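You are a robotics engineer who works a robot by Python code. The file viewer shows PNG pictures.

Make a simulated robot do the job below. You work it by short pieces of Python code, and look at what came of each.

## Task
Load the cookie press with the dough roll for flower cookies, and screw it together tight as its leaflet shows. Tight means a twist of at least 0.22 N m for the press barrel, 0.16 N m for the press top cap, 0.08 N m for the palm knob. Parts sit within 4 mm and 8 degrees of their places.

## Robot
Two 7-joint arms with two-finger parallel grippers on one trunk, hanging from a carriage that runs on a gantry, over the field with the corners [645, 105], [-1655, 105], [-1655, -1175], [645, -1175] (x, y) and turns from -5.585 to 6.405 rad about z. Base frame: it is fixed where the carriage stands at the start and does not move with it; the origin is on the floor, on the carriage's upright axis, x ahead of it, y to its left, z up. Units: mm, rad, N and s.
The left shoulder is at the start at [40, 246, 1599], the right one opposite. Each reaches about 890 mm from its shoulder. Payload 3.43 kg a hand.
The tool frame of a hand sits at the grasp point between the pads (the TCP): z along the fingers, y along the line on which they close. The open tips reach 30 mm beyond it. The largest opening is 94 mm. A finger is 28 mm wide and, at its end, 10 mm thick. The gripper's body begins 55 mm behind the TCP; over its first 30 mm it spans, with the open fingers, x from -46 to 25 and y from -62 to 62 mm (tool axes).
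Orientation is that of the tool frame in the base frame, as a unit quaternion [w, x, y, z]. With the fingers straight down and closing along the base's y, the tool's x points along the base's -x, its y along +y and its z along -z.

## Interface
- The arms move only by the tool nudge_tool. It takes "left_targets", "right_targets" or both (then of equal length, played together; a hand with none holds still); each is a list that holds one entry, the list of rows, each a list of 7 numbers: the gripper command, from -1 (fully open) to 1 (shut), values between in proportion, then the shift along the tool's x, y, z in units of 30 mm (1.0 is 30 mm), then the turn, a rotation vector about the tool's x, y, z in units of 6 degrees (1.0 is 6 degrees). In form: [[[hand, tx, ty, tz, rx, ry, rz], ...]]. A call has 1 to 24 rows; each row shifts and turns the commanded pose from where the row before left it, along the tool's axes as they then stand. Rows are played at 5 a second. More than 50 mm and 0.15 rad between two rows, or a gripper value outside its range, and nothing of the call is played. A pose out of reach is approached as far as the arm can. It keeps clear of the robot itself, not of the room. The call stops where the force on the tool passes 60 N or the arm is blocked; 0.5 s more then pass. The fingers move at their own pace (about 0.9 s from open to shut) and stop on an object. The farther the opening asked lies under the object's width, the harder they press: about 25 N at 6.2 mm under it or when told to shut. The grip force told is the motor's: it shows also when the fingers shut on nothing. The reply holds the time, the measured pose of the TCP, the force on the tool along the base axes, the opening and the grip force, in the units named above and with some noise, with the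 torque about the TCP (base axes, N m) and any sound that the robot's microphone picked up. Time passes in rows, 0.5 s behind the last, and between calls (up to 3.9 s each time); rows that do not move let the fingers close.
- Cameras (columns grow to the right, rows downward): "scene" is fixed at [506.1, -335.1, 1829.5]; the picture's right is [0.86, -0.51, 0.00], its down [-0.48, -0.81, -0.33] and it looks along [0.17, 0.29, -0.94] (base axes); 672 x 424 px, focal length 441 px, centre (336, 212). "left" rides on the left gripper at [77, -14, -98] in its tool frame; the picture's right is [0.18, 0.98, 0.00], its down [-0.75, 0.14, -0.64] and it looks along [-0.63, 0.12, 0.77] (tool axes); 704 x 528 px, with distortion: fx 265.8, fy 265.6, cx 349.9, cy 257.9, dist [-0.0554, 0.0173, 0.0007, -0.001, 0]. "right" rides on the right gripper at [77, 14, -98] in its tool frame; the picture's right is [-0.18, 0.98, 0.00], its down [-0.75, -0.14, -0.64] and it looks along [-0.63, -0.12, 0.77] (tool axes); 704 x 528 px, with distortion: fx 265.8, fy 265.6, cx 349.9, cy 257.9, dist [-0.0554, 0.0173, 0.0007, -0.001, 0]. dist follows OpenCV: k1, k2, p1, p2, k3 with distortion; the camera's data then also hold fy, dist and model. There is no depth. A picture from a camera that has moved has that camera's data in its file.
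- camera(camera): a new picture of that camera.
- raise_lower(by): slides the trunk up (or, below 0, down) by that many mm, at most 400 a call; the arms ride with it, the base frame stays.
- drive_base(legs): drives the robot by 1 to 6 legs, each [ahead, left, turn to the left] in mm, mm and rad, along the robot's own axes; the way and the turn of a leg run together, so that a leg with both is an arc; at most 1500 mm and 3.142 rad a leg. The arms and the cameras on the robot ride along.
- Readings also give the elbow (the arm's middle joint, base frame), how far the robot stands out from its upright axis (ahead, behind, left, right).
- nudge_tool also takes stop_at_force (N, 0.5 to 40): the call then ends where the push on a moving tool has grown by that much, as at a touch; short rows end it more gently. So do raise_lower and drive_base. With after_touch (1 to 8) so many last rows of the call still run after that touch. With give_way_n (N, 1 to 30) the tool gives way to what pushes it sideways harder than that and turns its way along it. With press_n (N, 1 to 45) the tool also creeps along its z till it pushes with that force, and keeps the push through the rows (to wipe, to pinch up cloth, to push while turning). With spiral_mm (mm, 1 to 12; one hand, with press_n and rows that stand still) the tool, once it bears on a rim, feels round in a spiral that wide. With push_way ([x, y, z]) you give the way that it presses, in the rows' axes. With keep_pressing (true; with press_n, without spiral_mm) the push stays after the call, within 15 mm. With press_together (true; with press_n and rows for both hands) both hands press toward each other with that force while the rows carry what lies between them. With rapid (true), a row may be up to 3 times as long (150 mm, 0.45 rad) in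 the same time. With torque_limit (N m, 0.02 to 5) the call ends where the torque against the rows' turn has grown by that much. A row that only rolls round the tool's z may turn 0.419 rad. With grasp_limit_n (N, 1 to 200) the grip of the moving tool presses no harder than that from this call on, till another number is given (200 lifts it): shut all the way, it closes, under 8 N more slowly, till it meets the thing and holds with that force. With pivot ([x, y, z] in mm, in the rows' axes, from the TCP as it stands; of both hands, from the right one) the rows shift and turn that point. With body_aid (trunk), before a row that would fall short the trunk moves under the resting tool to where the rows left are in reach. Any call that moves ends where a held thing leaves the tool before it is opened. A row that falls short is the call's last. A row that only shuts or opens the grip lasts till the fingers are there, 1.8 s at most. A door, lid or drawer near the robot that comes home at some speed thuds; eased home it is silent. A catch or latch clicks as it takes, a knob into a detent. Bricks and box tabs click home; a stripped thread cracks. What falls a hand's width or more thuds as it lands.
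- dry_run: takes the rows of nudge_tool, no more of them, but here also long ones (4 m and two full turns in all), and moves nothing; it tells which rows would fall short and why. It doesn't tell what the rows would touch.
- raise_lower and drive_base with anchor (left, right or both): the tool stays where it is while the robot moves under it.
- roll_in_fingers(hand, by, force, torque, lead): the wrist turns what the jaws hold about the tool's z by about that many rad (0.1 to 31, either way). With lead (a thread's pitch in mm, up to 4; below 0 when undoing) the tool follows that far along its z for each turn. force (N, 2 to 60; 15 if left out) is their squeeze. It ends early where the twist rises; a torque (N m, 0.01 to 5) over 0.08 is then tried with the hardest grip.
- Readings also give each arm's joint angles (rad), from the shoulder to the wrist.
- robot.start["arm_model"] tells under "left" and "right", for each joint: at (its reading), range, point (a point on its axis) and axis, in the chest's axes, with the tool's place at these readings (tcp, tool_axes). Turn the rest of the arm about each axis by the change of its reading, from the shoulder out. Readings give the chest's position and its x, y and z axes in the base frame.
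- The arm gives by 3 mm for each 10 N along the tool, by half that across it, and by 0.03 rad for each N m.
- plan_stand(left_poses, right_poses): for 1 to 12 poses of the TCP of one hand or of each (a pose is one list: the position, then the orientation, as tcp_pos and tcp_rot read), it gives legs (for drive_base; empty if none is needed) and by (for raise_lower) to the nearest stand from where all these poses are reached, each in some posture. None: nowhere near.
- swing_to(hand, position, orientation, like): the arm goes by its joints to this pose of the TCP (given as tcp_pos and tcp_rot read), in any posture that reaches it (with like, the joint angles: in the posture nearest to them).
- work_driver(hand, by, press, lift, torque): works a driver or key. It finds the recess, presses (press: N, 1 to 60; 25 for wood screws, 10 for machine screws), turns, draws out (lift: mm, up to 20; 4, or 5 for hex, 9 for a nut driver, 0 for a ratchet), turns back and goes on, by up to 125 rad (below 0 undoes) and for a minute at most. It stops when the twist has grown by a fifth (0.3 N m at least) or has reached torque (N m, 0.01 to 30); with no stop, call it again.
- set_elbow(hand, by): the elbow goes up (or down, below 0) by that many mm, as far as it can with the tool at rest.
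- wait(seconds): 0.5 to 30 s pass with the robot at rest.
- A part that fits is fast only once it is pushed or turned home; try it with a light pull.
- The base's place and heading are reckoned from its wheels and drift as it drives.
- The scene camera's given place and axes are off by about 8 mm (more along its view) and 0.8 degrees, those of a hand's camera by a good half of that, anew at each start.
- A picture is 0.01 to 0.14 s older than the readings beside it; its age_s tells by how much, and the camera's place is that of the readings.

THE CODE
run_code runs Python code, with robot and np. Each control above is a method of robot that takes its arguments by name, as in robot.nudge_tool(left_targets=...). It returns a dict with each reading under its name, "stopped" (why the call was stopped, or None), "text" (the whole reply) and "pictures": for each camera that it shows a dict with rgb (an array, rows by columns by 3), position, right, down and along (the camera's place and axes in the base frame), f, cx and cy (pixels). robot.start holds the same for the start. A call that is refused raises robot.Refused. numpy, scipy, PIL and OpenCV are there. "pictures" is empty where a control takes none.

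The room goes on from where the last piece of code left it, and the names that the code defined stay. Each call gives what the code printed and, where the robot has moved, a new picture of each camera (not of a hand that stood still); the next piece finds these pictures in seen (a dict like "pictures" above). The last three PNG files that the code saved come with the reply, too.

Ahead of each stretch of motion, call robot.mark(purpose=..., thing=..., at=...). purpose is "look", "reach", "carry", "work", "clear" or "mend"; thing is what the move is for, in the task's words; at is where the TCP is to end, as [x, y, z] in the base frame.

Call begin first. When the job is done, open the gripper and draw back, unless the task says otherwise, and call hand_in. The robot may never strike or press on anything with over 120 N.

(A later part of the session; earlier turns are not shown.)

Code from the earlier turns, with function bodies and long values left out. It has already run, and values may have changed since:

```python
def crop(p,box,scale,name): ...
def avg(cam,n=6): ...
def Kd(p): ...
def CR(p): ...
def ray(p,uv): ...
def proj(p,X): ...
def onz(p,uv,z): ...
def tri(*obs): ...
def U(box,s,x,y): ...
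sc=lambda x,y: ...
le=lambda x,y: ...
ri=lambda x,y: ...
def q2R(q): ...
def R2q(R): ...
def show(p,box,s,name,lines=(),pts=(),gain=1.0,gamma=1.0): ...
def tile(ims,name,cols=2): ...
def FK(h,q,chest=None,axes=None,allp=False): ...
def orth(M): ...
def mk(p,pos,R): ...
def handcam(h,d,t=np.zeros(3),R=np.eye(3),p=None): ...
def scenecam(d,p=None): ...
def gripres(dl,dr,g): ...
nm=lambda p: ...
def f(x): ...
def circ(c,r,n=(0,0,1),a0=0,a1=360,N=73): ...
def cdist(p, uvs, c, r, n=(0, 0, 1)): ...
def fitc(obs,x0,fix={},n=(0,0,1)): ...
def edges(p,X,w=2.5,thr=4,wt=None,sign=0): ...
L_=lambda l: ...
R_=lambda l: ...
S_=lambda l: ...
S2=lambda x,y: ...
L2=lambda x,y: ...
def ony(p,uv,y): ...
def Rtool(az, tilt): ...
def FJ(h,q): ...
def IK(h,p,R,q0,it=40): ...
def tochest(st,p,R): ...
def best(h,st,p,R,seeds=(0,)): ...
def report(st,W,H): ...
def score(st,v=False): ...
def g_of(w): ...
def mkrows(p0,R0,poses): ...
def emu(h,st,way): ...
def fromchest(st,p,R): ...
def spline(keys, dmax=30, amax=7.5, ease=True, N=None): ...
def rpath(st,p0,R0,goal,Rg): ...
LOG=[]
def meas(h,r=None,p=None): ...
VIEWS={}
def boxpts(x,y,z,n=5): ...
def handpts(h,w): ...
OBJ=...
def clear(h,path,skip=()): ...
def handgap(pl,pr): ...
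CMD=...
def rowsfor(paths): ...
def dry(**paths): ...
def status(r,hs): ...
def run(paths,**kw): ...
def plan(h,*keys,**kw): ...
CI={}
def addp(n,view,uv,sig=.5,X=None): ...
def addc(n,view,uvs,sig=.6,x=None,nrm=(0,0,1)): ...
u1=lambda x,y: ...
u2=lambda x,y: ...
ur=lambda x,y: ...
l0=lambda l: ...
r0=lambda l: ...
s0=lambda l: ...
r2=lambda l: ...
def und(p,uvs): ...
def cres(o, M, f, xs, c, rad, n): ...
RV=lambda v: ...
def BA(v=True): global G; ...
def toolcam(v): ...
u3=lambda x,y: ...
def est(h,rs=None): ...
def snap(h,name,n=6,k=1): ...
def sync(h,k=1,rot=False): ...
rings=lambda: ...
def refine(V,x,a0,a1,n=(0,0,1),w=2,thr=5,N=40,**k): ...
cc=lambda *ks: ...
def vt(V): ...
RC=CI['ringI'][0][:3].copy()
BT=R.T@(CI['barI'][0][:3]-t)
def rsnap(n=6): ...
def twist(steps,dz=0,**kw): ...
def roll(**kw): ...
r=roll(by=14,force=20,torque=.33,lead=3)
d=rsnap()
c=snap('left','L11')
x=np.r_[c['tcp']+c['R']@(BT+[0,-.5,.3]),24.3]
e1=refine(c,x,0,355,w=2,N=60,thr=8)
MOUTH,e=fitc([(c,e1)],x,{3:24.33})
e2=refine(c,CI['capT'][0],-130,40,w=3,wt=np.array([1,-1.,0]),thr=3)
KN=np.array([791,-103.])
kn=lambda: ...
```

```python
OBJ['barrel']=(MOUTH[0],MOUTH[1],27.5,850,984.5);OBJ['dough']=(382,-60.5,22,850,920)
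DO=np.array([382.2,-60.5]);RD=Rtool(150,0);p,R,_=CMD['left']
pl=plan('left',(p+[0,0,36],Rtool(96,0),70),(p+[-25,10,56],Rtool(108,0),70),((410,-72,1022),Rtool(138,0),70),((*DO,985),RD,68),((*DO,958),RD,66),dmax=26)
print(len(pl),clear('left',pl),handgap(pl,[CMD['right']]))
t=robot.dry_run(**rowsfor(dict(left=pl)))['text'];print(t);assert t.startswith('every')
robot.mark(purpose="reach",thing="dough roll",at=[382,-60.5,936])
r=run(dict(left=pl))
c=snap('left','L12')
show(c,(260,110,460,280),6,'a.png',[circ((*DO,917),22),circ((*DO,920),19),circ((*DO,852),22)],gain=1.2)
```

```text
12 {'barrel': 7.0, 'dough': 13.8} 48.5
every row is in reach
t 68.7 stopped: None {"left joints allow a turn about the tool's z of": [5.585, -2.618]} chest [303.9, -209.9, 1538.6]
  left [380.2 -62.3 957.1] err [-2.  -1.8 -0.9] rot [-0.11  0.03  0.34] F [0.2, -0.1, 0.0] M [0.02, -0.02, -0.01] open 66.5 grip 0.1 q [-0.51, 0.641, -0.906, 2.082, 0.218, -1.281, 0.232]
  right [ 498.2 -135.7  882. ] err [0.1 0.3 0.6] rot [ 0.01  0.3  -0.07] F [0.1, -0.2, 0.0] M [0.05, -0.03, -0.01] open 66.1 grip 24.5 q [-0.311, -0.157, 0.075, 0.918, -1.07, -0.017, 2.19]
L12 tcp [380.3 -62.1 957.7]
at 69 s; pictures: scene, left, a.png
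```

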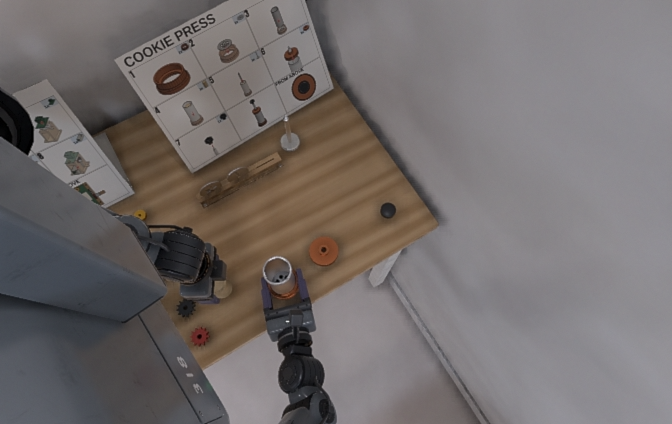

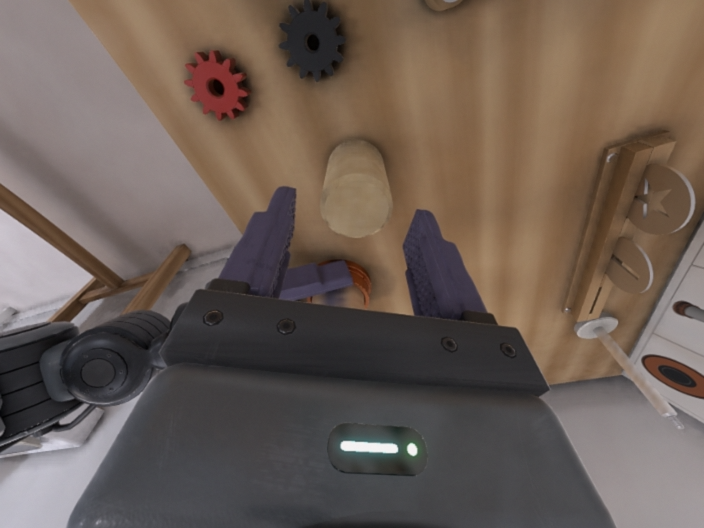

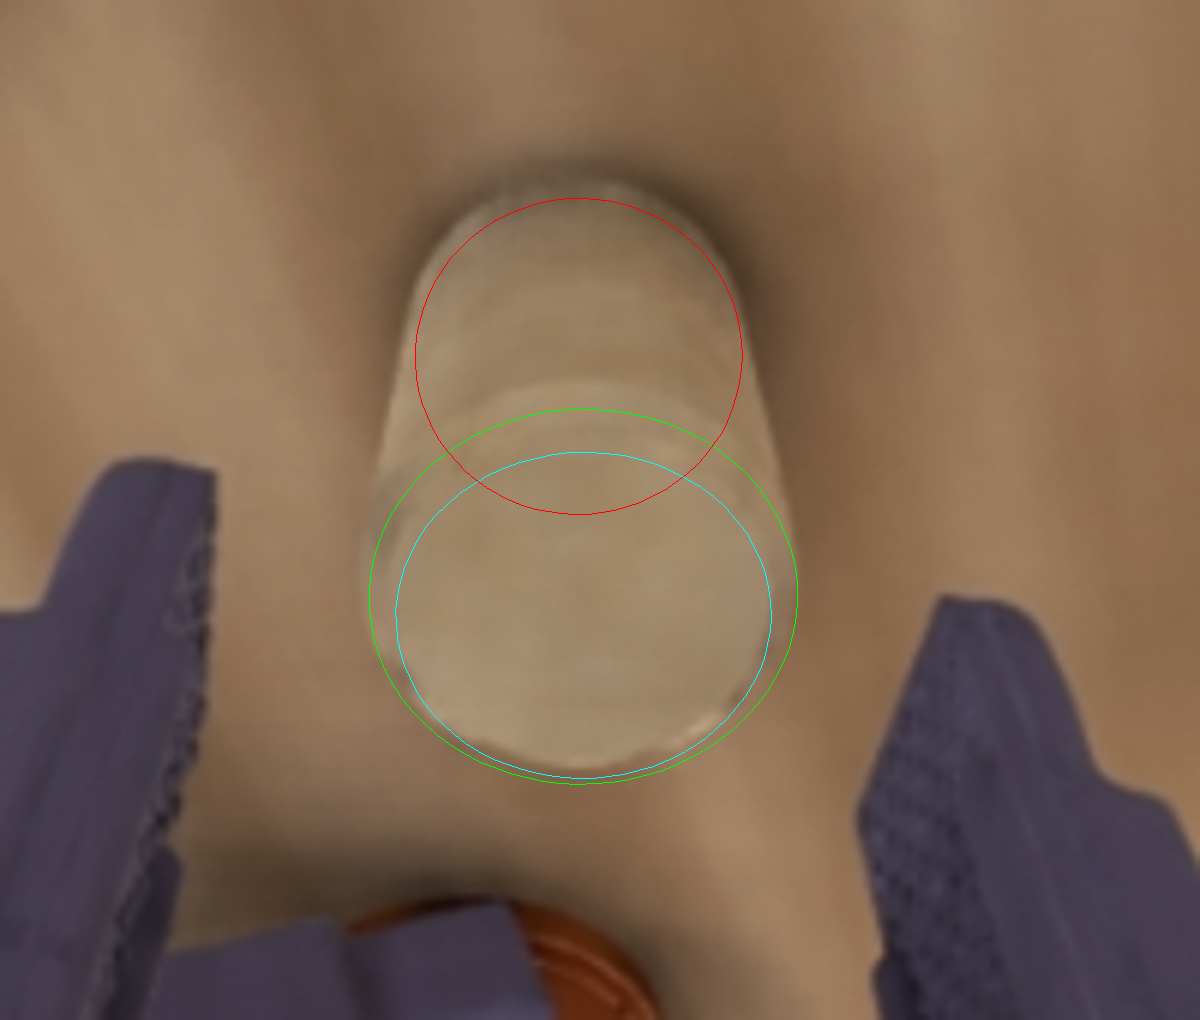

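```python
u=lambda l:[U((260,110),6,*a) for a in l]
xa,e=fitc([(c,u([(363,580),(385,680),(440,432),(510,393),(580,381),(660,397),(730,438),(800,580),(775,675)]))],[382,-60,916,22],{2:916});print(xa,e)
xb,e=fitc([(c,u([(420,280),(480,205),(575,176),(670,205),(730,270)]))],[382,-60,853,22],{2:853,3:22.3});print(xb,e)
sync('left');g=np.r_[(xa[:2]*2+xb[:2])/3,935.]
pl=plan('left',(g,RD,58),dmax=10);pl+=[(g,RD,0)]
r=run(dict(left=pl),grasp_limit_n=10)
c=snap('left','L13')
show(c,(260,110,460,300),5,'a.png',[circ((*c['tcp'][:2],916),22.3),circ((*c['tcp'][:2],853),22.3)],gain=1.2)
```

```text
[380.9 -60.4 916.   22.8] 0.42
[379.5 -60.  853.   22.3] 0.13
t 71.3 stopped: None {"left joints allow a turn about the tool's z of": [5.411, -2.269]} chest [303.9, -209.9, 1538.6]
  left [382.2 -58.6 936.4] err [1.8 1.7 1.4] rot [-0.11  0.03  0.34] F [0.2, 0.6, -0.1] M [-0.03, -0.02, 0.0] open 44.4 grip 9.2 q [-0.522, 0.604, -0.862, 2.009, 0.178, -1.229, 0.227]
  right [ 498.2 -135.7  882. ] err [0.1 0.3 0.6] rot [-0.06  0.24 -0.13] F [0.1, -0.2, -1.5] M [0.02, -0.02, 0.04] open 66.1 grip 24.3 q [-0.311, -0.157, 0.075, 0.918, -1.07, -0.017, 2.19]
L13 tcp [382.2 -58.8 936.4]
at 71 s; pictures: scene, left, a.png
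```

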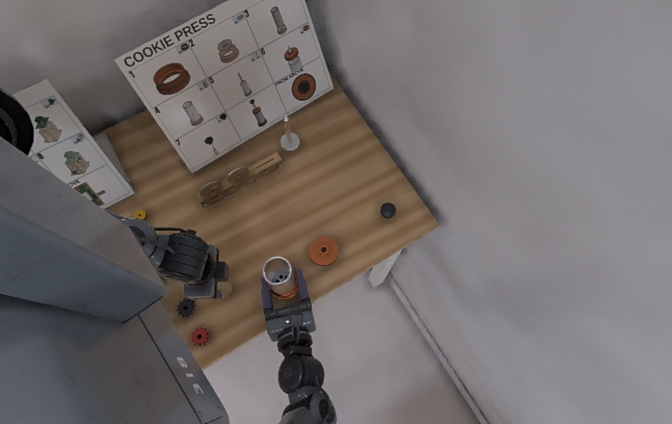

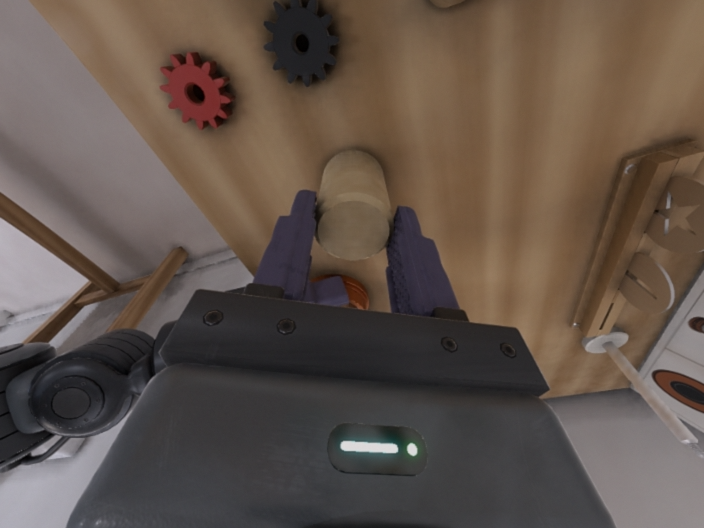

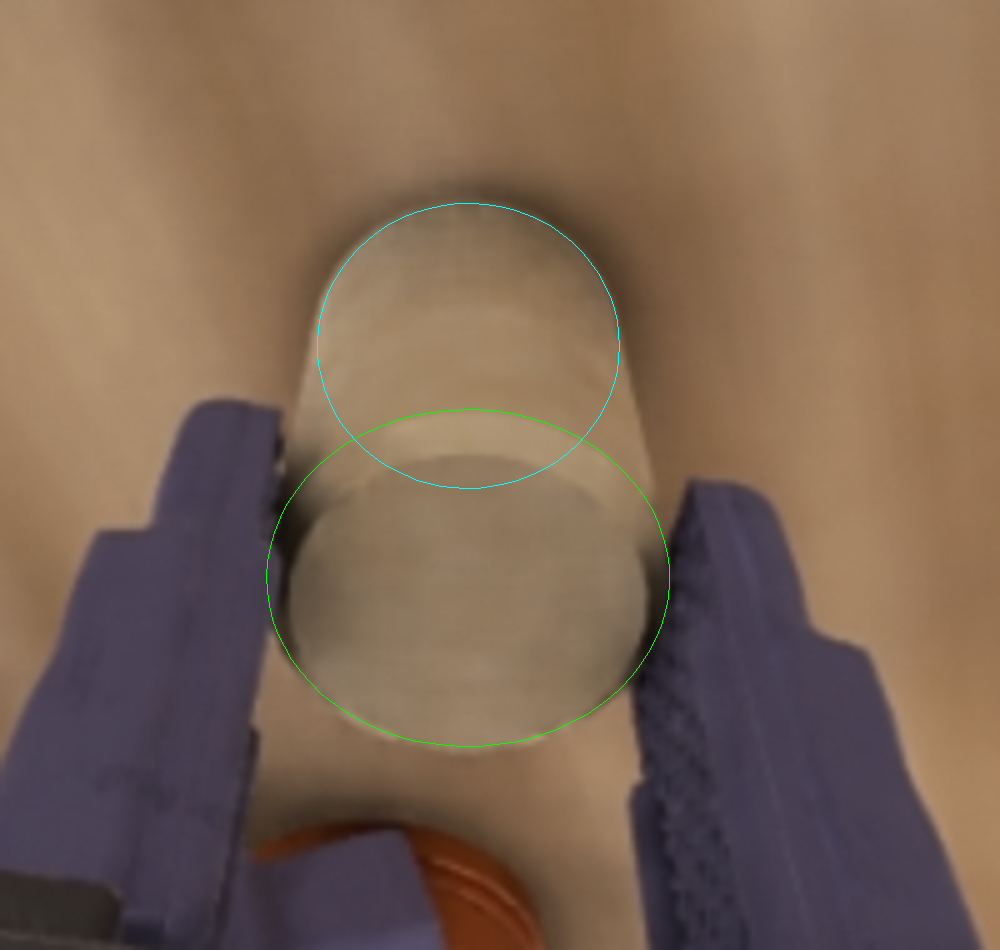

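```python
CMD['left']=(CMD['left'][0]+[1.8,1.6,.8],RD,0);p=CMD['left'][0];RD2=Rtool(165,0)
pl=plan('left',(p+[4,-2,60],RD,0),((425,-82,1070),Rtool(156,0),0),((475,-106,1090),Rtool(163,0),0),((*MOUTH[:2],1078),RD2,0),dmax=26)
print(len(pl));t=robot.dry_run(**rowsfor(dict(left=pl)))['text'];print(t);assert t.startswith('every')
print([(round(np.hypot(*(a[0][:2]-MOUTH[:2]))-50),round(a[0][2]-86.4-984.5)) for a in pl])
robot.mark(purpose="carry",thing="dough roll",at=[float(MOUTH[0]),float(MOUTH[1]),1017])
r=run(dict(left=pl))
c=snap('left','L14');db=c['tcp']+c['R']@[0,0,83.4]
show(c,(280,110,430,270),7,'a.png',[circ(MOUTH[:3],24.3),circ(MOUTH[:3],27.4),circ(db,22.3)],gain=1.2)
```

```text
11
every row is in reach
[(85, -121), (83, -96), (80, -71), (72, -47), (59, -25), (43, -6), (22, 7), (-1, 16), (-26, 18), (-42, 12), (-50, 7)]
t 73.9 stopped: None {"left joints allow a turn about the tool's z of": [0.175, -2.967]} chest [303.9, -210.0, 1538.6]
  left [ 503.4 -119.9 1077.5] err [ 0.8 -0.1 -0.5] rot [-0.07  0.36 -0.17] F [0.8, 1.0, -0.9] M [-0.01, 0.03, 0.0] open 44.3 grip 9.1 q [-0.22, 0.391, -0.904, 2.229, 0.283, -1.799, 0.328]
  right [ 498.3 -135.8  881.9] err [0.2 0.2 0.5] rot [-0.01  0.28 -0.2 ] F [0.6, 0.5, -0.4] M [-0.02, -0.03, -0.01] open 66.1 grip 24.0 q [-0.309, -0.157, 0.075, 0.918, -1.07, -0.017, 2.19]
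L14 tcp [ 502.9 -120.3 1077.3]
at 74 s; pictures: scene, left, a.png
```

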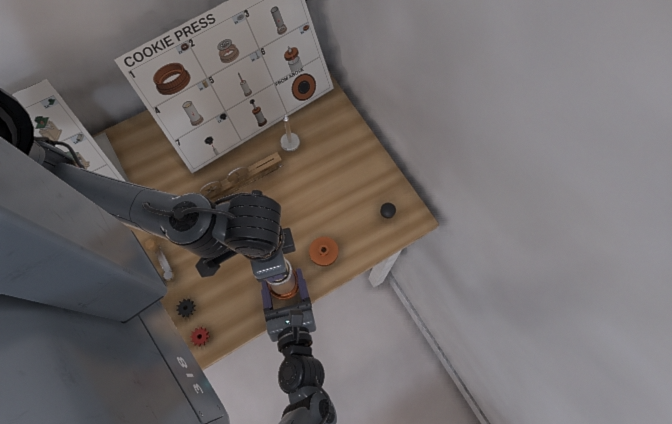

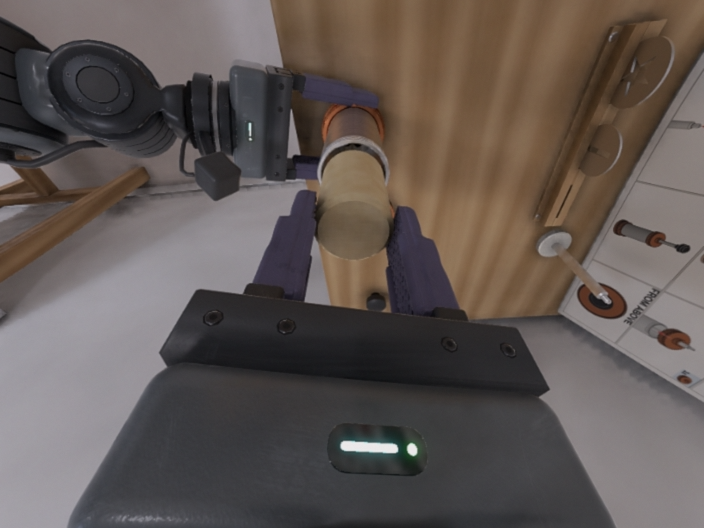

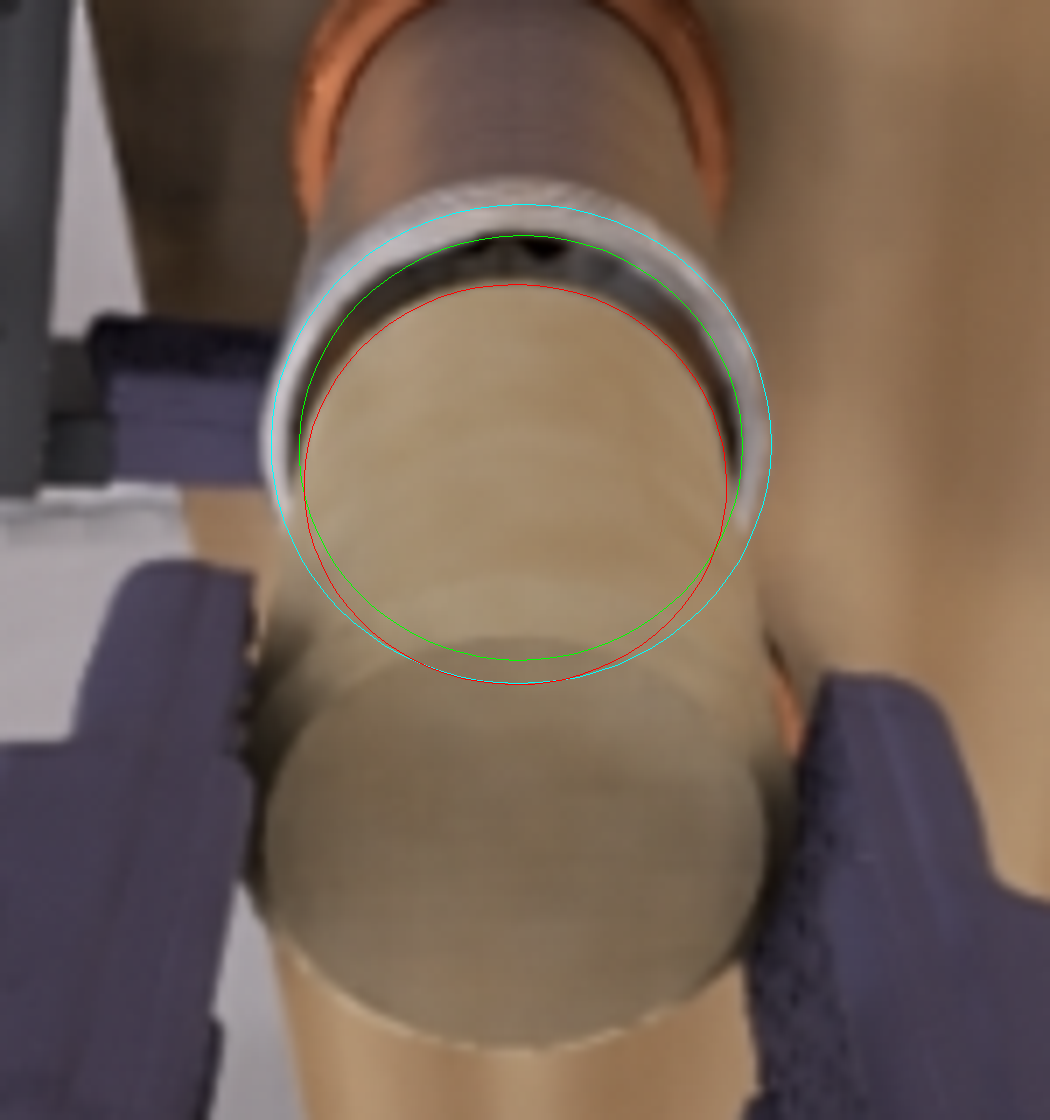

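```python
p=CMD['left'][0];g=p+[0,-.5,-61.3]
r=run(dict(left=plan('left',(g,RD2,0),dmax=8)),stop_at_force=4)
if r['stopped'] is None:
    r=run(dict(left=[(g,RD2,54)]));print([l for l in r['text'].split('\n') if 'sound' in l or 'hear' in l])
c=snap('left','L15');pp,_=avg('scene')
show(c,(280,110,430,290),6,'a.png',[circ(MOUTH[:3],24.3),circ((*MOUTH[:2],935),19)],gamma=.7)
PL=np.array([685.2,171.8]);rod=lambda:[circ((*PL,861),23.7),circ((*PL,962),5.5),circ((*PL,972),2.5)]
tile([show(VIEWS['L14'],(525,215,635,325),6,None,rod()),show(VIEWS['L8'],(80,195,190,305),6,None,rod()),show(VIEWS['L12'],(570,310,700,440),5,None,rod()),show(VIEWS['L9'],(20,225,170,375),4.4,None,rod())],'b.png')
```

```text
t 76.8 stopped: None {"left joints allow a turn about the tool's z of": [4.189, -3.316]} chest [303.9, -209.9, 1538.6]
  left [ 501.4 -120.4 1016.6] err [-1.2 -0.1 -0.1] rot [-0.08  0.24  0.3 ] F [0.4, 0.3, -0.9] M [0.02, -0.01, 0.04] open 44.3 grip 9.7 q [-0.276, 0.358, -0.862, 2.072, 0.293, -1.628, 0.274]
  right [ 498.1 -135.7  881.9] err [-0.   0.3  0.5] rot [-0.04  0.37 -0.03] F [-0.8, 0.6, 1.2] M [0.02, -0.01, 0.01] open 66.1 grip 23.7 q [-0.311, -0.157, 0.075, 0.918, -1.07, -0.017, 2.19]
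t 77.5 stopped: None {'left_mean force': [-0.29, 0.09, -0.43], 'right_mean force': [0.26, -0.01, 0.25], "left joints allow a turn about the tool's z of": [4.189, -3.316]} chest [303.9, -209.9, 1538.6]
  left [ 502.2 -120.1 1017.3] err [-0.4  0.2  0.6] rot [-0.08  0.24  0.3 ] F [-0.6, -0.3, 0.4] M [0.01, 0.01, 0.01] open 54.2 grip 0.0 q [-0.276, 0.358, -0.862, 2.068, 0.293, -1.625, 0.272]
  right [ 498.1 -135.7  881.9] err [-0.   0.3  0.5] rot [-0.04  0.37 -0.03] F [1.0, -0.6, 0.9] M [-0.04, 0.0, 0.01] open 66.1 grip 24.1 q [-0.311, -0.157, 0.075, 0.918, -1.07, -0.017, 2.192]
[]
L15 tcp [ 502.1 -120.1 1016.9]
at 78 s; pictures: scene, left, a.png, b.png
```

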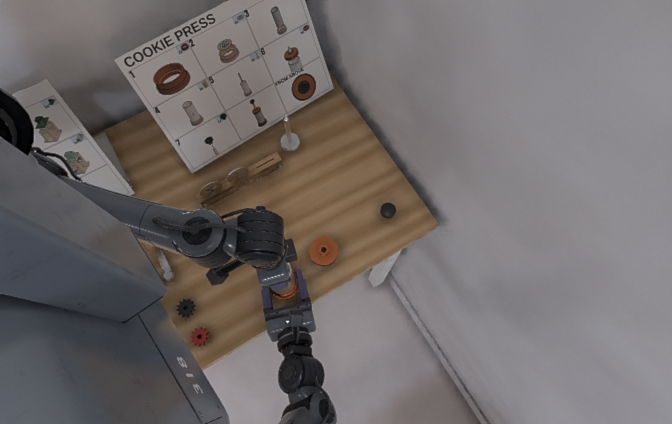

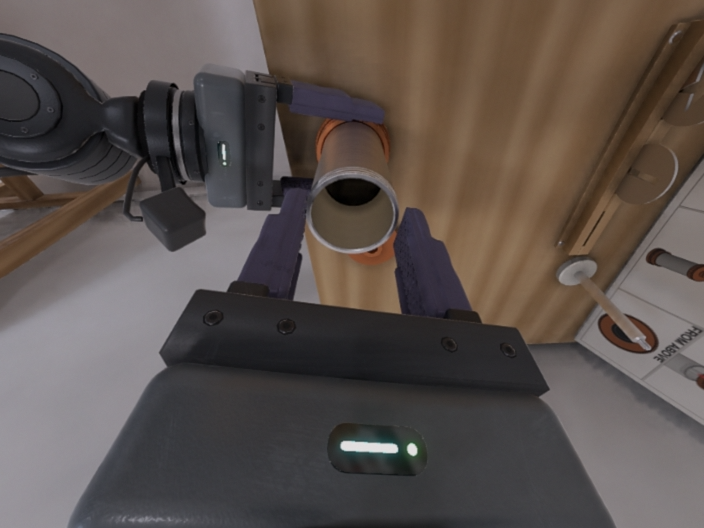

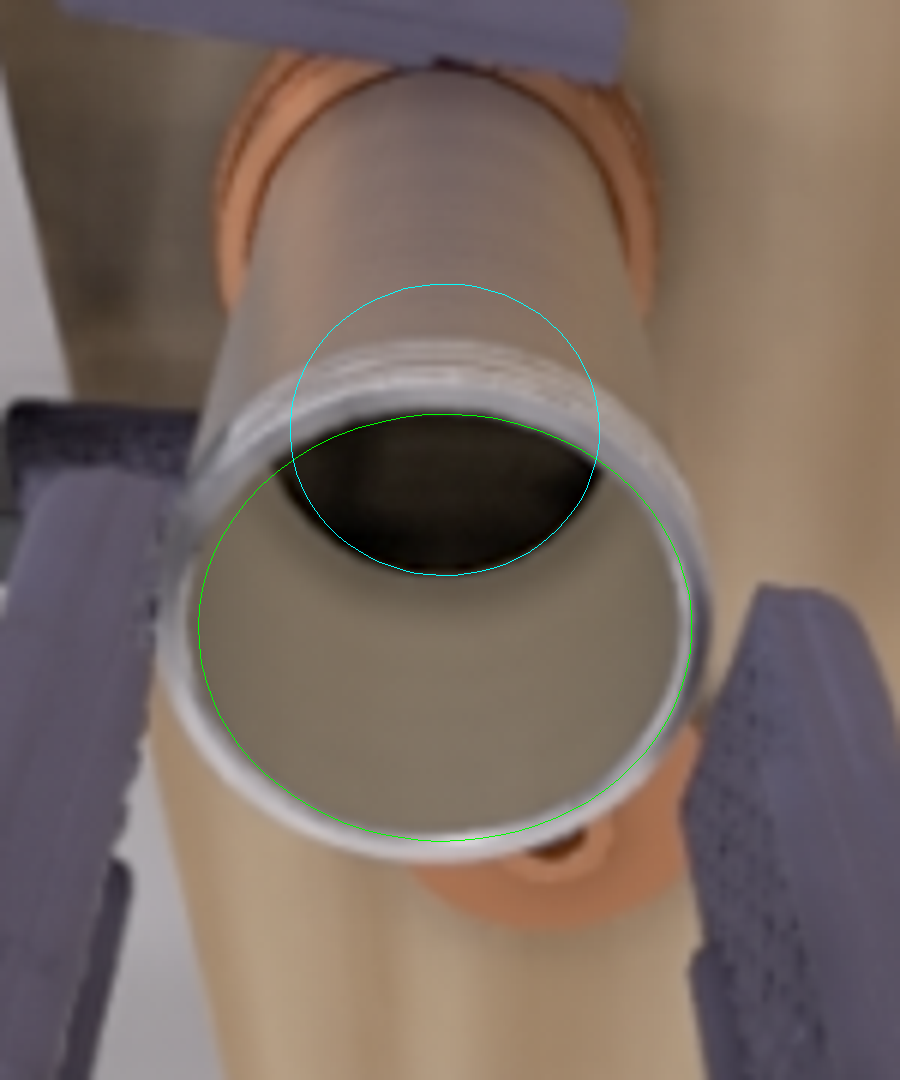

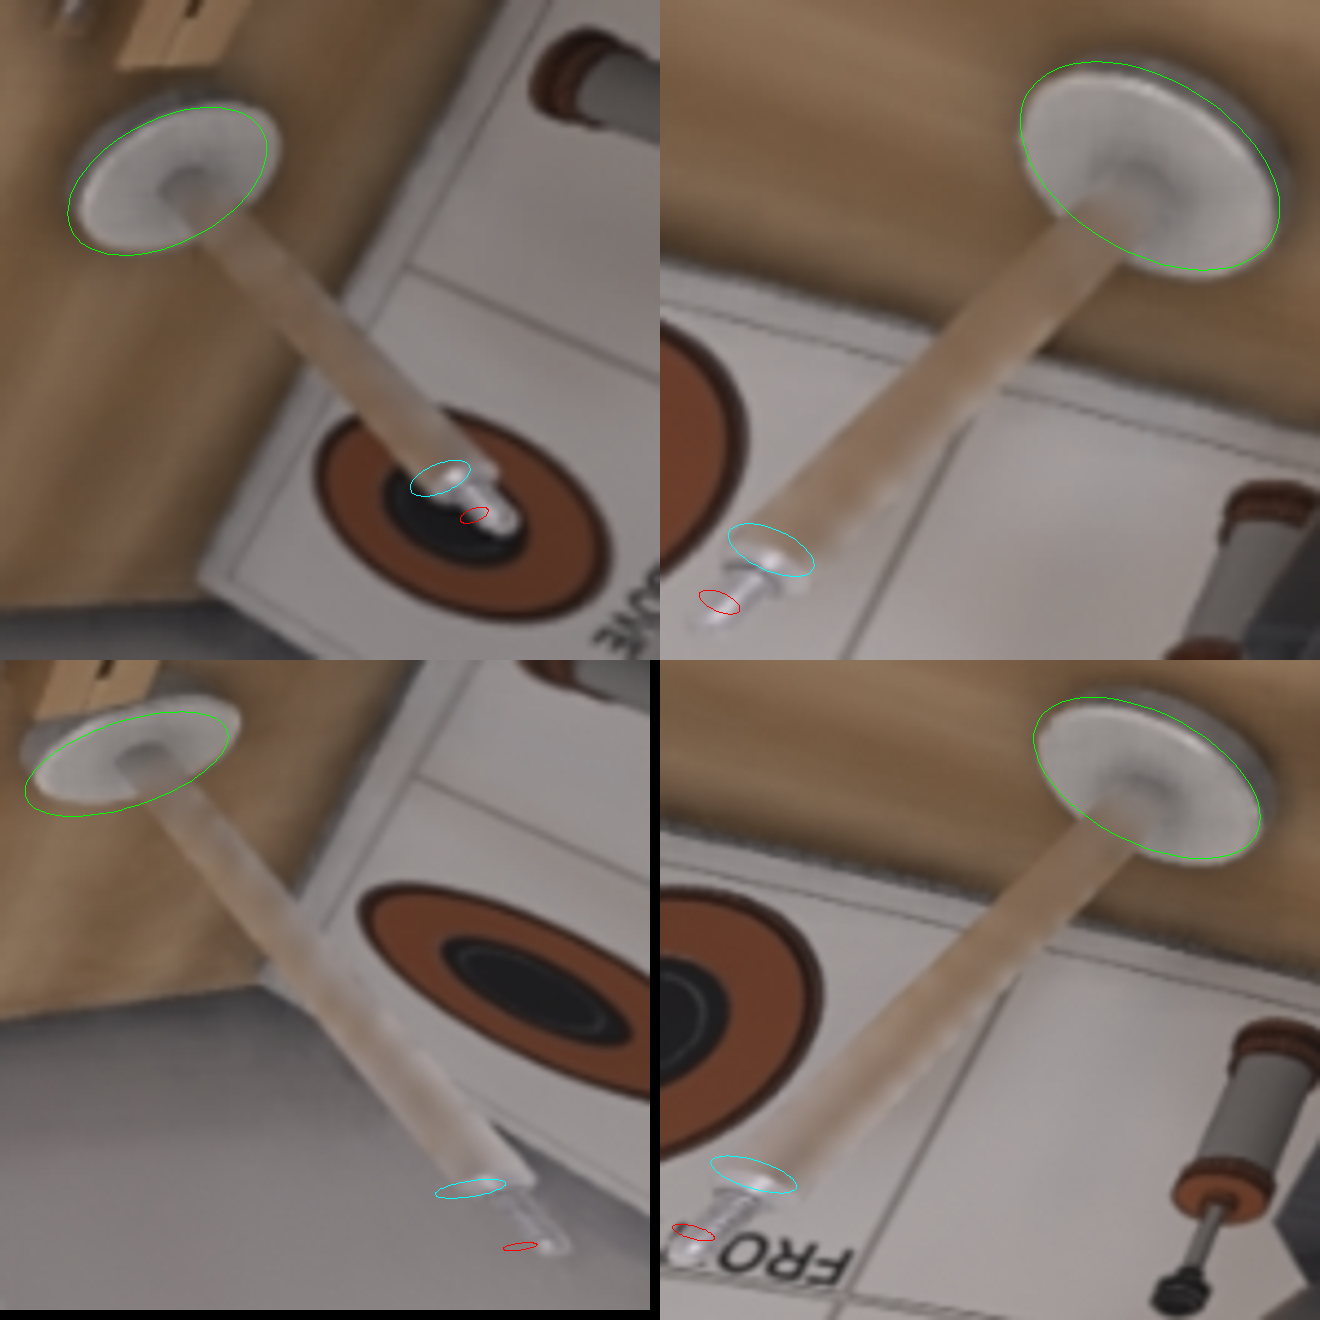

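```python
V=VIEWS
tip=tri((V['L14'],U((525,215),6,508,526)),(V['L8'],U((80,195),6,705-660,622)),(V['L12'],U((570,310),5,558,1248-660)),(V['L9'],U((20,225),4.4,686-660,1254-660)));print(tip)
sh=tri((V['L14'],U((525,215),6,468,483)),(V['L8'],U((80,195),6,770-660,569)),(V['L12'],U((570,310),5,502,1186-660)),(V['L9'],U((20,225),4.4,750-660,1188-660)));print(sh)
PL=sh[0][:2];OBJ.pop('dough');OBJ['rod']=(*PL,6,850,976);OBJ['plb']=(*PL,24,850,861)
e1=refine(c,MOUTH+[0,-1,0,0],0,355,w=2,N=60,thr=8,wt=np.ones(3)/3,sign=1);e1b=refine(c,MOUTH+[0,-1,0,0],0,355,w=2,N=60,thr=8,wt=np.ones(3)/3,sign=-1)
M2,e=fitc([(c,e1 if len(e1)>len(e1b) else e1b)],MOUTH,{3:24.33});print(M2,e)
RP=Rtool(215,0);p=CMD['left'][0]
pl=plan('left',(p+[8,12,22],Rtool(168,0),50),((610,60,1050),Rtool(198,0),36),((PL[0]-6,PL[1]-10,1030),RP,36),((*PL,1012),RP,36),dmax=34)
print(len(pl),clear('left',pl));t=robot.dry_run(**rowsfor(dict(left=pl+[(np.r_[PL,948],RP,36)])))['text'];print(t);assert t.startswith('every')
robot.mark(purpose="reach",thing="plunger",at=[float(PL[0]),float(PL[1]),948])
r=run(dict(left=pl))
c=snap('left','L16');rod=lambda:[circ((*PL,861),23.7),circ((*PL,sh[0][2]),5.5),circ((*PL,tip[0][2]),2.5)]
show(c,(280,100,430,240),8,'a.png',rod(),gain=1.2)
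```

```text
(array([688.1, 179.1, 972.2]), [0.8, 0.8, 0.4, 0.5])
(array([687.3, 178.4, 961.4]), [0.6, 0.6, 0.2, 0.4])
[ 501.9 -121.   984.5   24.3] 0.48
13 {'barrel': 18.2, 'rod': 14.0}
every row is in reach
t 80.5 stopped: None {"left joints allow a turn about the tool's z of": [4.189, -3.84]} chest [303.9, -209.9, 1538.4]
  left [ 685.2  179.7 1009.4] err [-2.1  1.3 -2.6] rot [-0.03  0.11  0.17] F [0.1, -0.3, -0.8] M [0.01, -0.01, 0.0] open 37.2 grip 0.1 q [0.005, 0.044, 0.148, 1.648, 0.461, -1.67, -0.087]
  right [ 498.2 -135.7  881.9] err [0.1 0.3 0.5] rot [-0.16  0.37 -0.14] F [-0.5, 0.6, 0.7] M [0.03, -0.01, -0.03] open 66.1 grip 24.1 q [-0.311, -0.157, 0.075, 0.922, -1.07, -0.019, 2.192]
L16 tcp [ 685.7  179.1 1010.9]
at 81 s; pictures: scene, left, a.png
```

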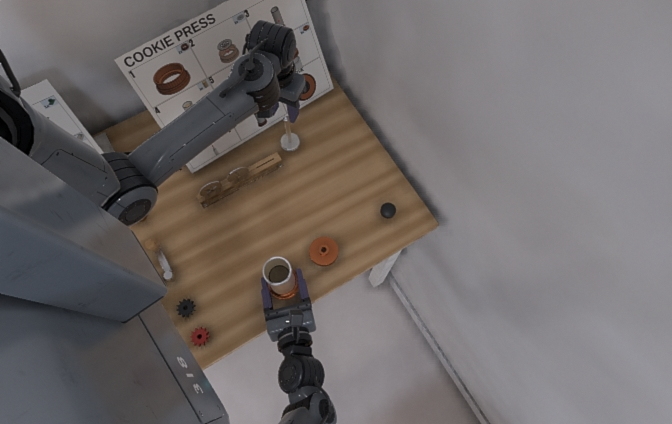

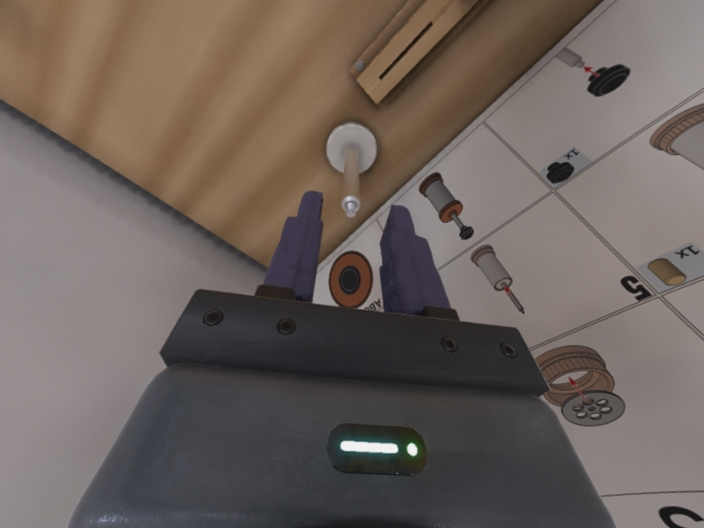

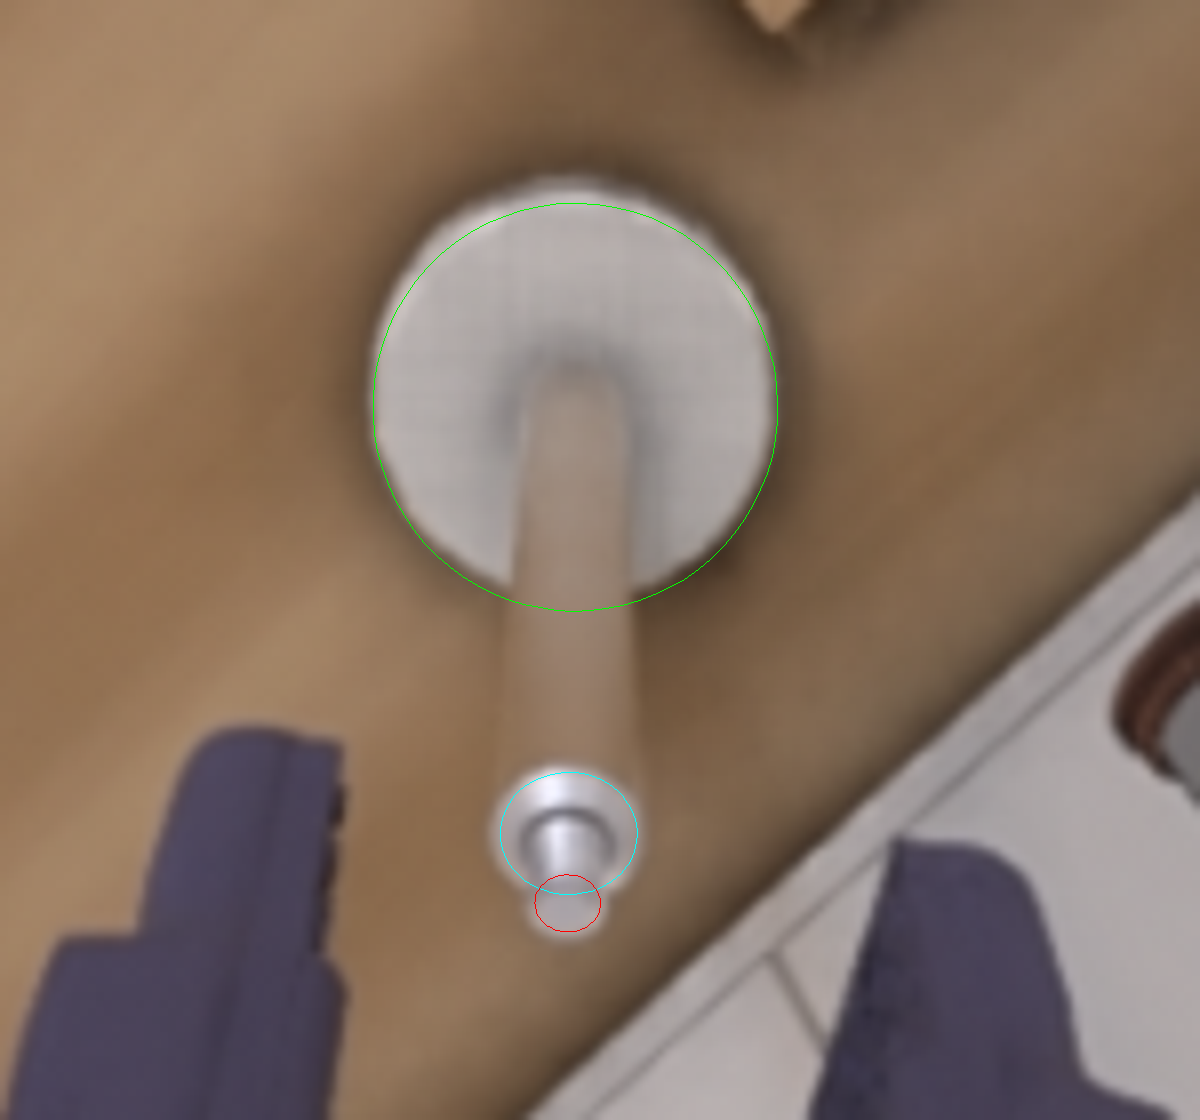

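```python
g=np.array([687.0,177.6,949.]);pl=plan('left',(g,RP,28),dmax=18);pl+=[(g,RP,28),(g,RP,0)]
r=run(dict(left=pl),grasp_limit_n=20)
c=snap('left','L17');tc=toolcam('L17');zt=c['tcp'][2]
e1=refine(tc,np.array([0,0,zt-860,23.7]),-150,150,w=3,N=50,thr=8);xp,e=fitc([(tc,e1)],[0,0,zt-860,23.7],{2:zt-860});print(xp,e)
show(tc,(290,130,420,300),7,'a.png',[circ(xp[:3],xp[3]),circ((0,0,zt-962),6),circ((0,0,zt-973),3)],[e1],gain=1.2)
```

```text
t 83.1 stopped: None {'left_mean force': [0.23, -0.15, -0.05], 'right_mean force': [-0.04, 0.03, 0.19], "left joints allow a turn about the tool's z of": [5.236, -1.92]} chest [303.9, -209.9, 1538.4]
  left [685.6 178.3 949.3] err [-1.4  0.7  0.3] rot [-0.18  0.18  0.38] F [0.6, -0.7, 0.5] M [-0.01, 0.0, 0.02] open 11.4 grip 15.7 q [0.037, -0.03, 0.23, 1.459, 0.421, -1.484, -0.124]
  right [ 498.2 -135.7  881.9] err [0.1 0.3 0.5] rot [-0.16  0.37 -0.14] F [-0.5, 0.4, 1.0] M [0.03, -0.01, -0.01] open 66.1 grip 23.9 q [-0.311, -0.157, 0.075, 0.922, -1.07, -0.019, 2.192]
L17 tcp [685.6 177.8 949.5]
[-1.4 -0.3 89.5 23.7] 0.87
at 83 s; pictures: scene, left, a.png
```

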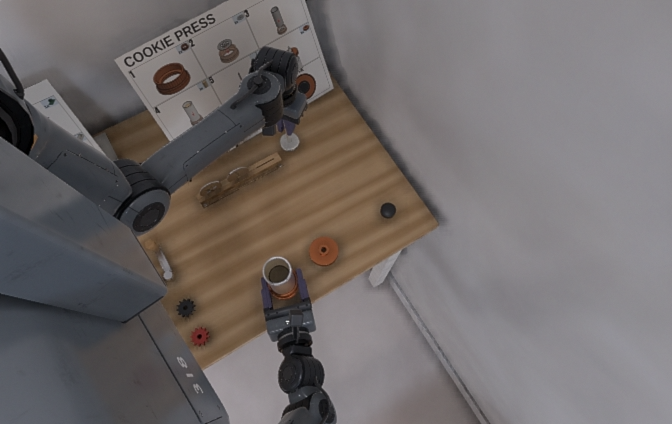

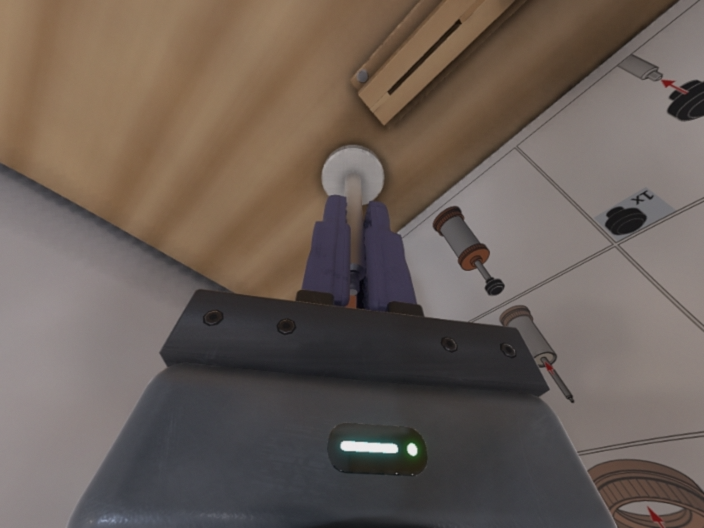

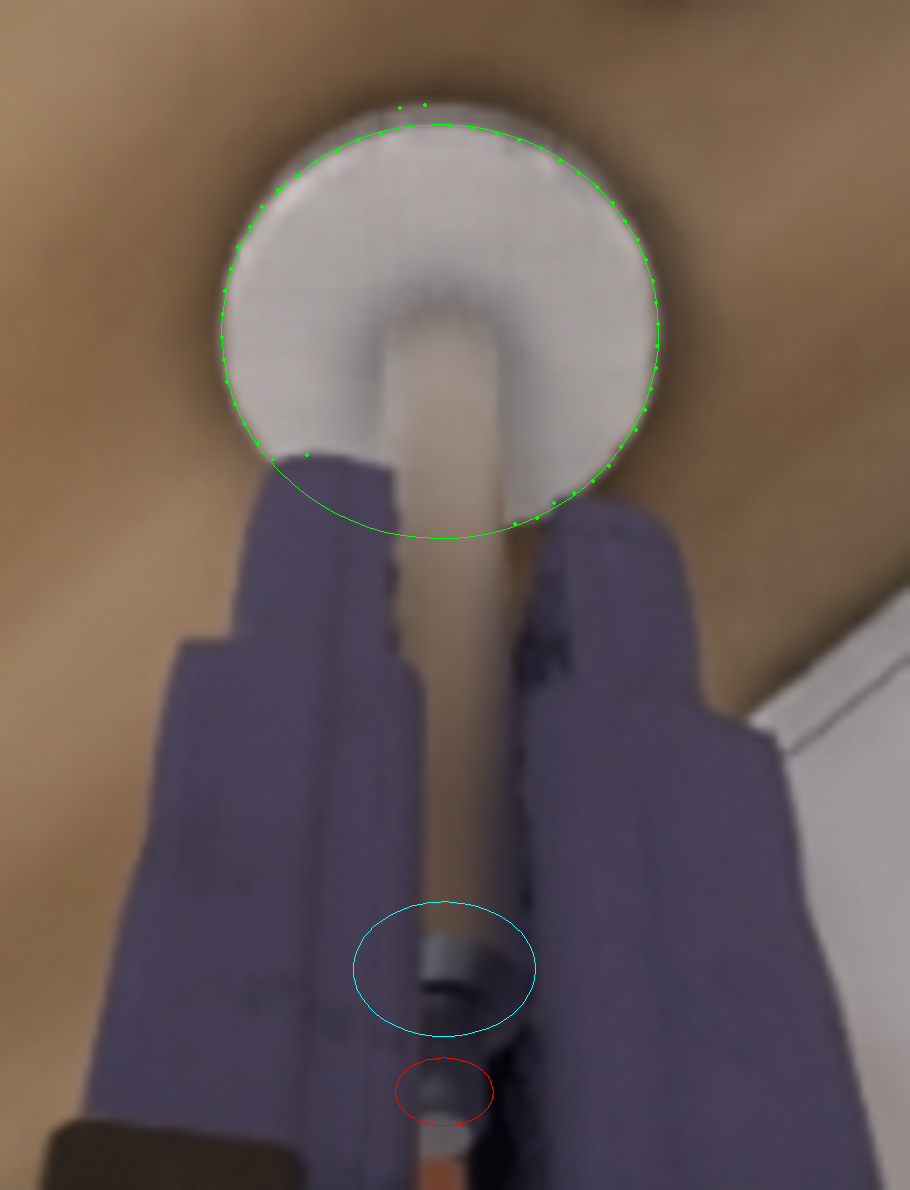

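```python
MOUTH=np.array([502.2,-120.6,984.4,24.33]);RP2=Rtool(225,0);p=CMD['left'][0];PT_=np.array([-1.4,-.3,99.5])
g=MOUTH[:3]+[0,0,5]-RP2@PT_
pl=plan('left',(p+[-3,-8,45],RP,0),((610,40,1075),Rtool(220,0),0),((530,-80,1102),RP2,0),(g+[3,4,9],RP2,0),(g,RP2,0),dmax=30)
print([(round(np.hypot(*(a[0][:2]-MOUTH[:2]))-51),round(a[0][2]-99.5-984.5)) for a in pl])
t=robot.dry_run(**rowsfor(dict(left=pl)))['text'];print(t);assert t.startswith('every')
robot.mark(purpose="carry",thing="plunger",at=[float(g[0]),float(g[1]),1035])
r=run(dict(left=pl))
c=snap('left','L18');pb=c['tcp']+c['R']@PT_;print(pb)
show(c,(305,125,400,220),11,'a.png',[circ(MOUTH[:3],24.33),circ(MOUTH[:3],27.4),circ(pb,23.7),circ(pb+[0,0,10],23.7)],gain=1.2)
```

```text
[(298, -119), (292, -91), (275, -68), (251, -51), (225, -38), (199, -27), (171, -18), (143, -9), (115, -1), (87, 6), (59, 12), (30, 16), (1, 18), (-28, 17), (-48, 14), (-50, 5)]
every row is in reach
t 86.8 stopped: None {"left joints allow a turn about the tool's z of": [1.222, -1.745]} chest [303.9, -209.9, 1538.9]
  left [ 498.4 -121.1 1088.8] err [-2.6  0.3 -0.1] rot [0.06 0.15 0.03] F [-0.4, 0.0, -1.0] M [-0.01, -0.02, -0.02] open 11.4 grip 15.4 q [-0.136, 0.438, -1.014, 2.26, 0.417, -1.838, 1.36]
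  right [ 498.1 -135.8  881.9] err [-0.   0.2  0.5] rot [-0.16  0.37 -0.14] F [0.0, -0.2, 0.1] M [0.02, -0.01, 0.0] open 66.1 grip 23.7 q [-0.309, -0.155, 0.075, 0.916, -1.07, -0.017, 2.19]
L18 tcp [ 499.2 -121.6 1089.3]
[ 500.249 -120.691  989.755]
at 87 s; pictures: scene, left, a.png
```

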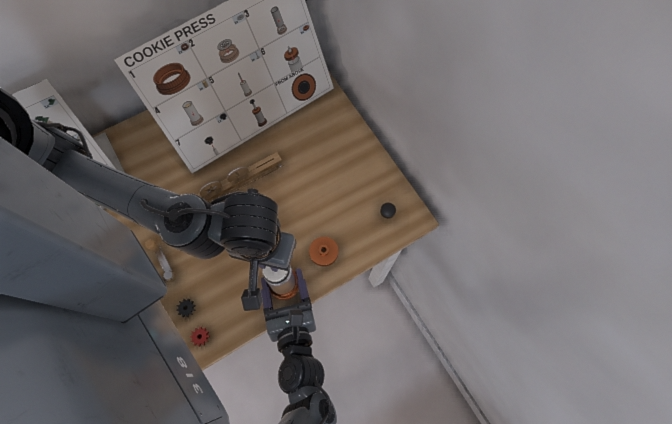

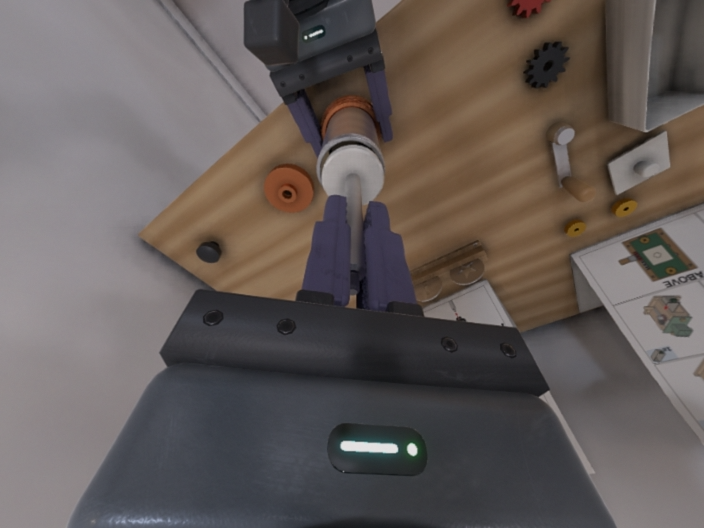

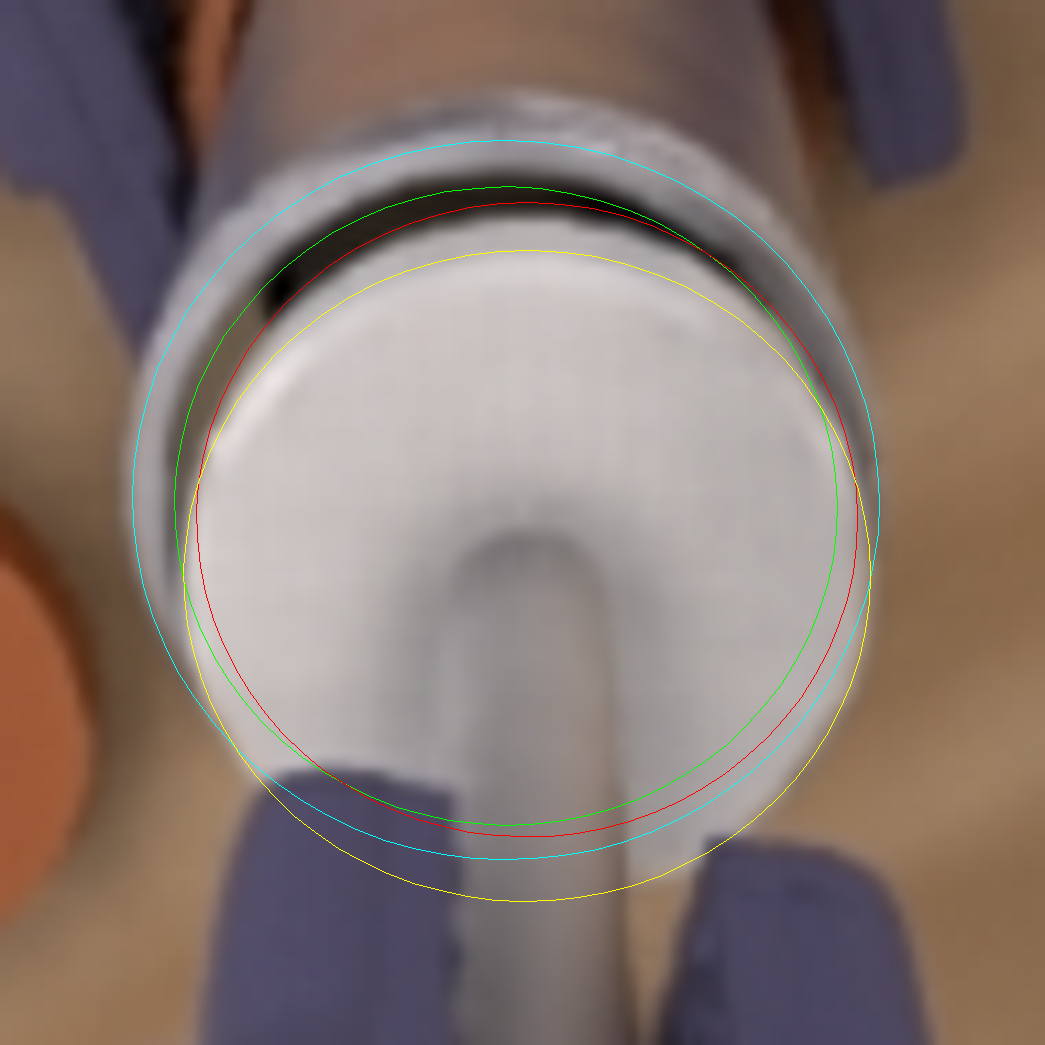

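```python
u=lambda l:[U((305,125),11,*a) for a in l]
m,e=fitc([(c,u([(166,520),(180,400),(240,292),(330,218),(420,182),(520,171),(620,190),(700,230),(780,305)]))],MOUTH,{2:984.4,3:24.5});print(m,e)
b,e=fitc([(c,u([(275,322),(340,266),(430,226),(530,214),(620,228),(700,262),(770,320)]))],np.r_[pb,23.7],{2:pb[2]+1,3:23.7});print(b,e)
dl=m[:2]-(b[:2]+pb[:2])/2;print(dl)
p=CMD['left'][0]+np.r_[dl,0]
pl=[(p+[0,0,-1.5],RP2,0),(p+[0,0,-3],RP2,0)]+[(p+[0,0,-z],RP2,0) for z in(5,7,10,15,20,25,30,35,40,45,49,52,54,56,58,60)]
r=run(dict(left=pl),stop_at_force=4);print(est('left')[0])
c=snap('left','L19')
show(c,(280,110,430,290),6,'a.png',[circ(MOUTH[:3],24.33)],gain=1.2)
```

```text
[ 501.8 -121.5  984.4   24.5] 0.18
[ 500.7 -120.5  990.8   23.7] 0.04
[ 1.326 -0.905]
t 90.7 stopped: stopped in row 17 (left hand): the force on the tool changed by as much as was asked; the commanded pose now lies on the row's line, as far along as the tool got {"left joints allow a turn about the tool's z of": [5.236, -2.094], 'stopped in row 17 (left hand)': "the force on the tool changed by as much as was asked; the commanded pose now lies on the row's line, as far along as the tool got"} chest [303.9, -209.9, 1538.9]
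  left [ 502.5 -123.1 1033.9] err [ 0.2 -0.8  5. ] rot [0.17 0.19 0.03] F [-0.4, -1.1, 0.2] M [-0.02, 0.01, -0.01] open 11.4 grip 16.2 q [-0.206, 0.396, -0.965, 2.108, 0.442, -1.681, 1.272]
  right [ 498.2 -135.8  881.9] err [0.1 0.2 0.5] rot [ 0.07  0.34 -0.15] F [-0.5, 0.8, -0.2] M [-0.02, 0.02, 0.01] open 66.1 grip 24.3 q [-0.309, -0.155, 0.075, 0.916, -1.07, -0.017, 2.19]
[ 501.963 -122.989 1033.804]
L19 tcp [ 502.  -123.  1033.8]
at 91 s; pictures: scene, left, a.png
```

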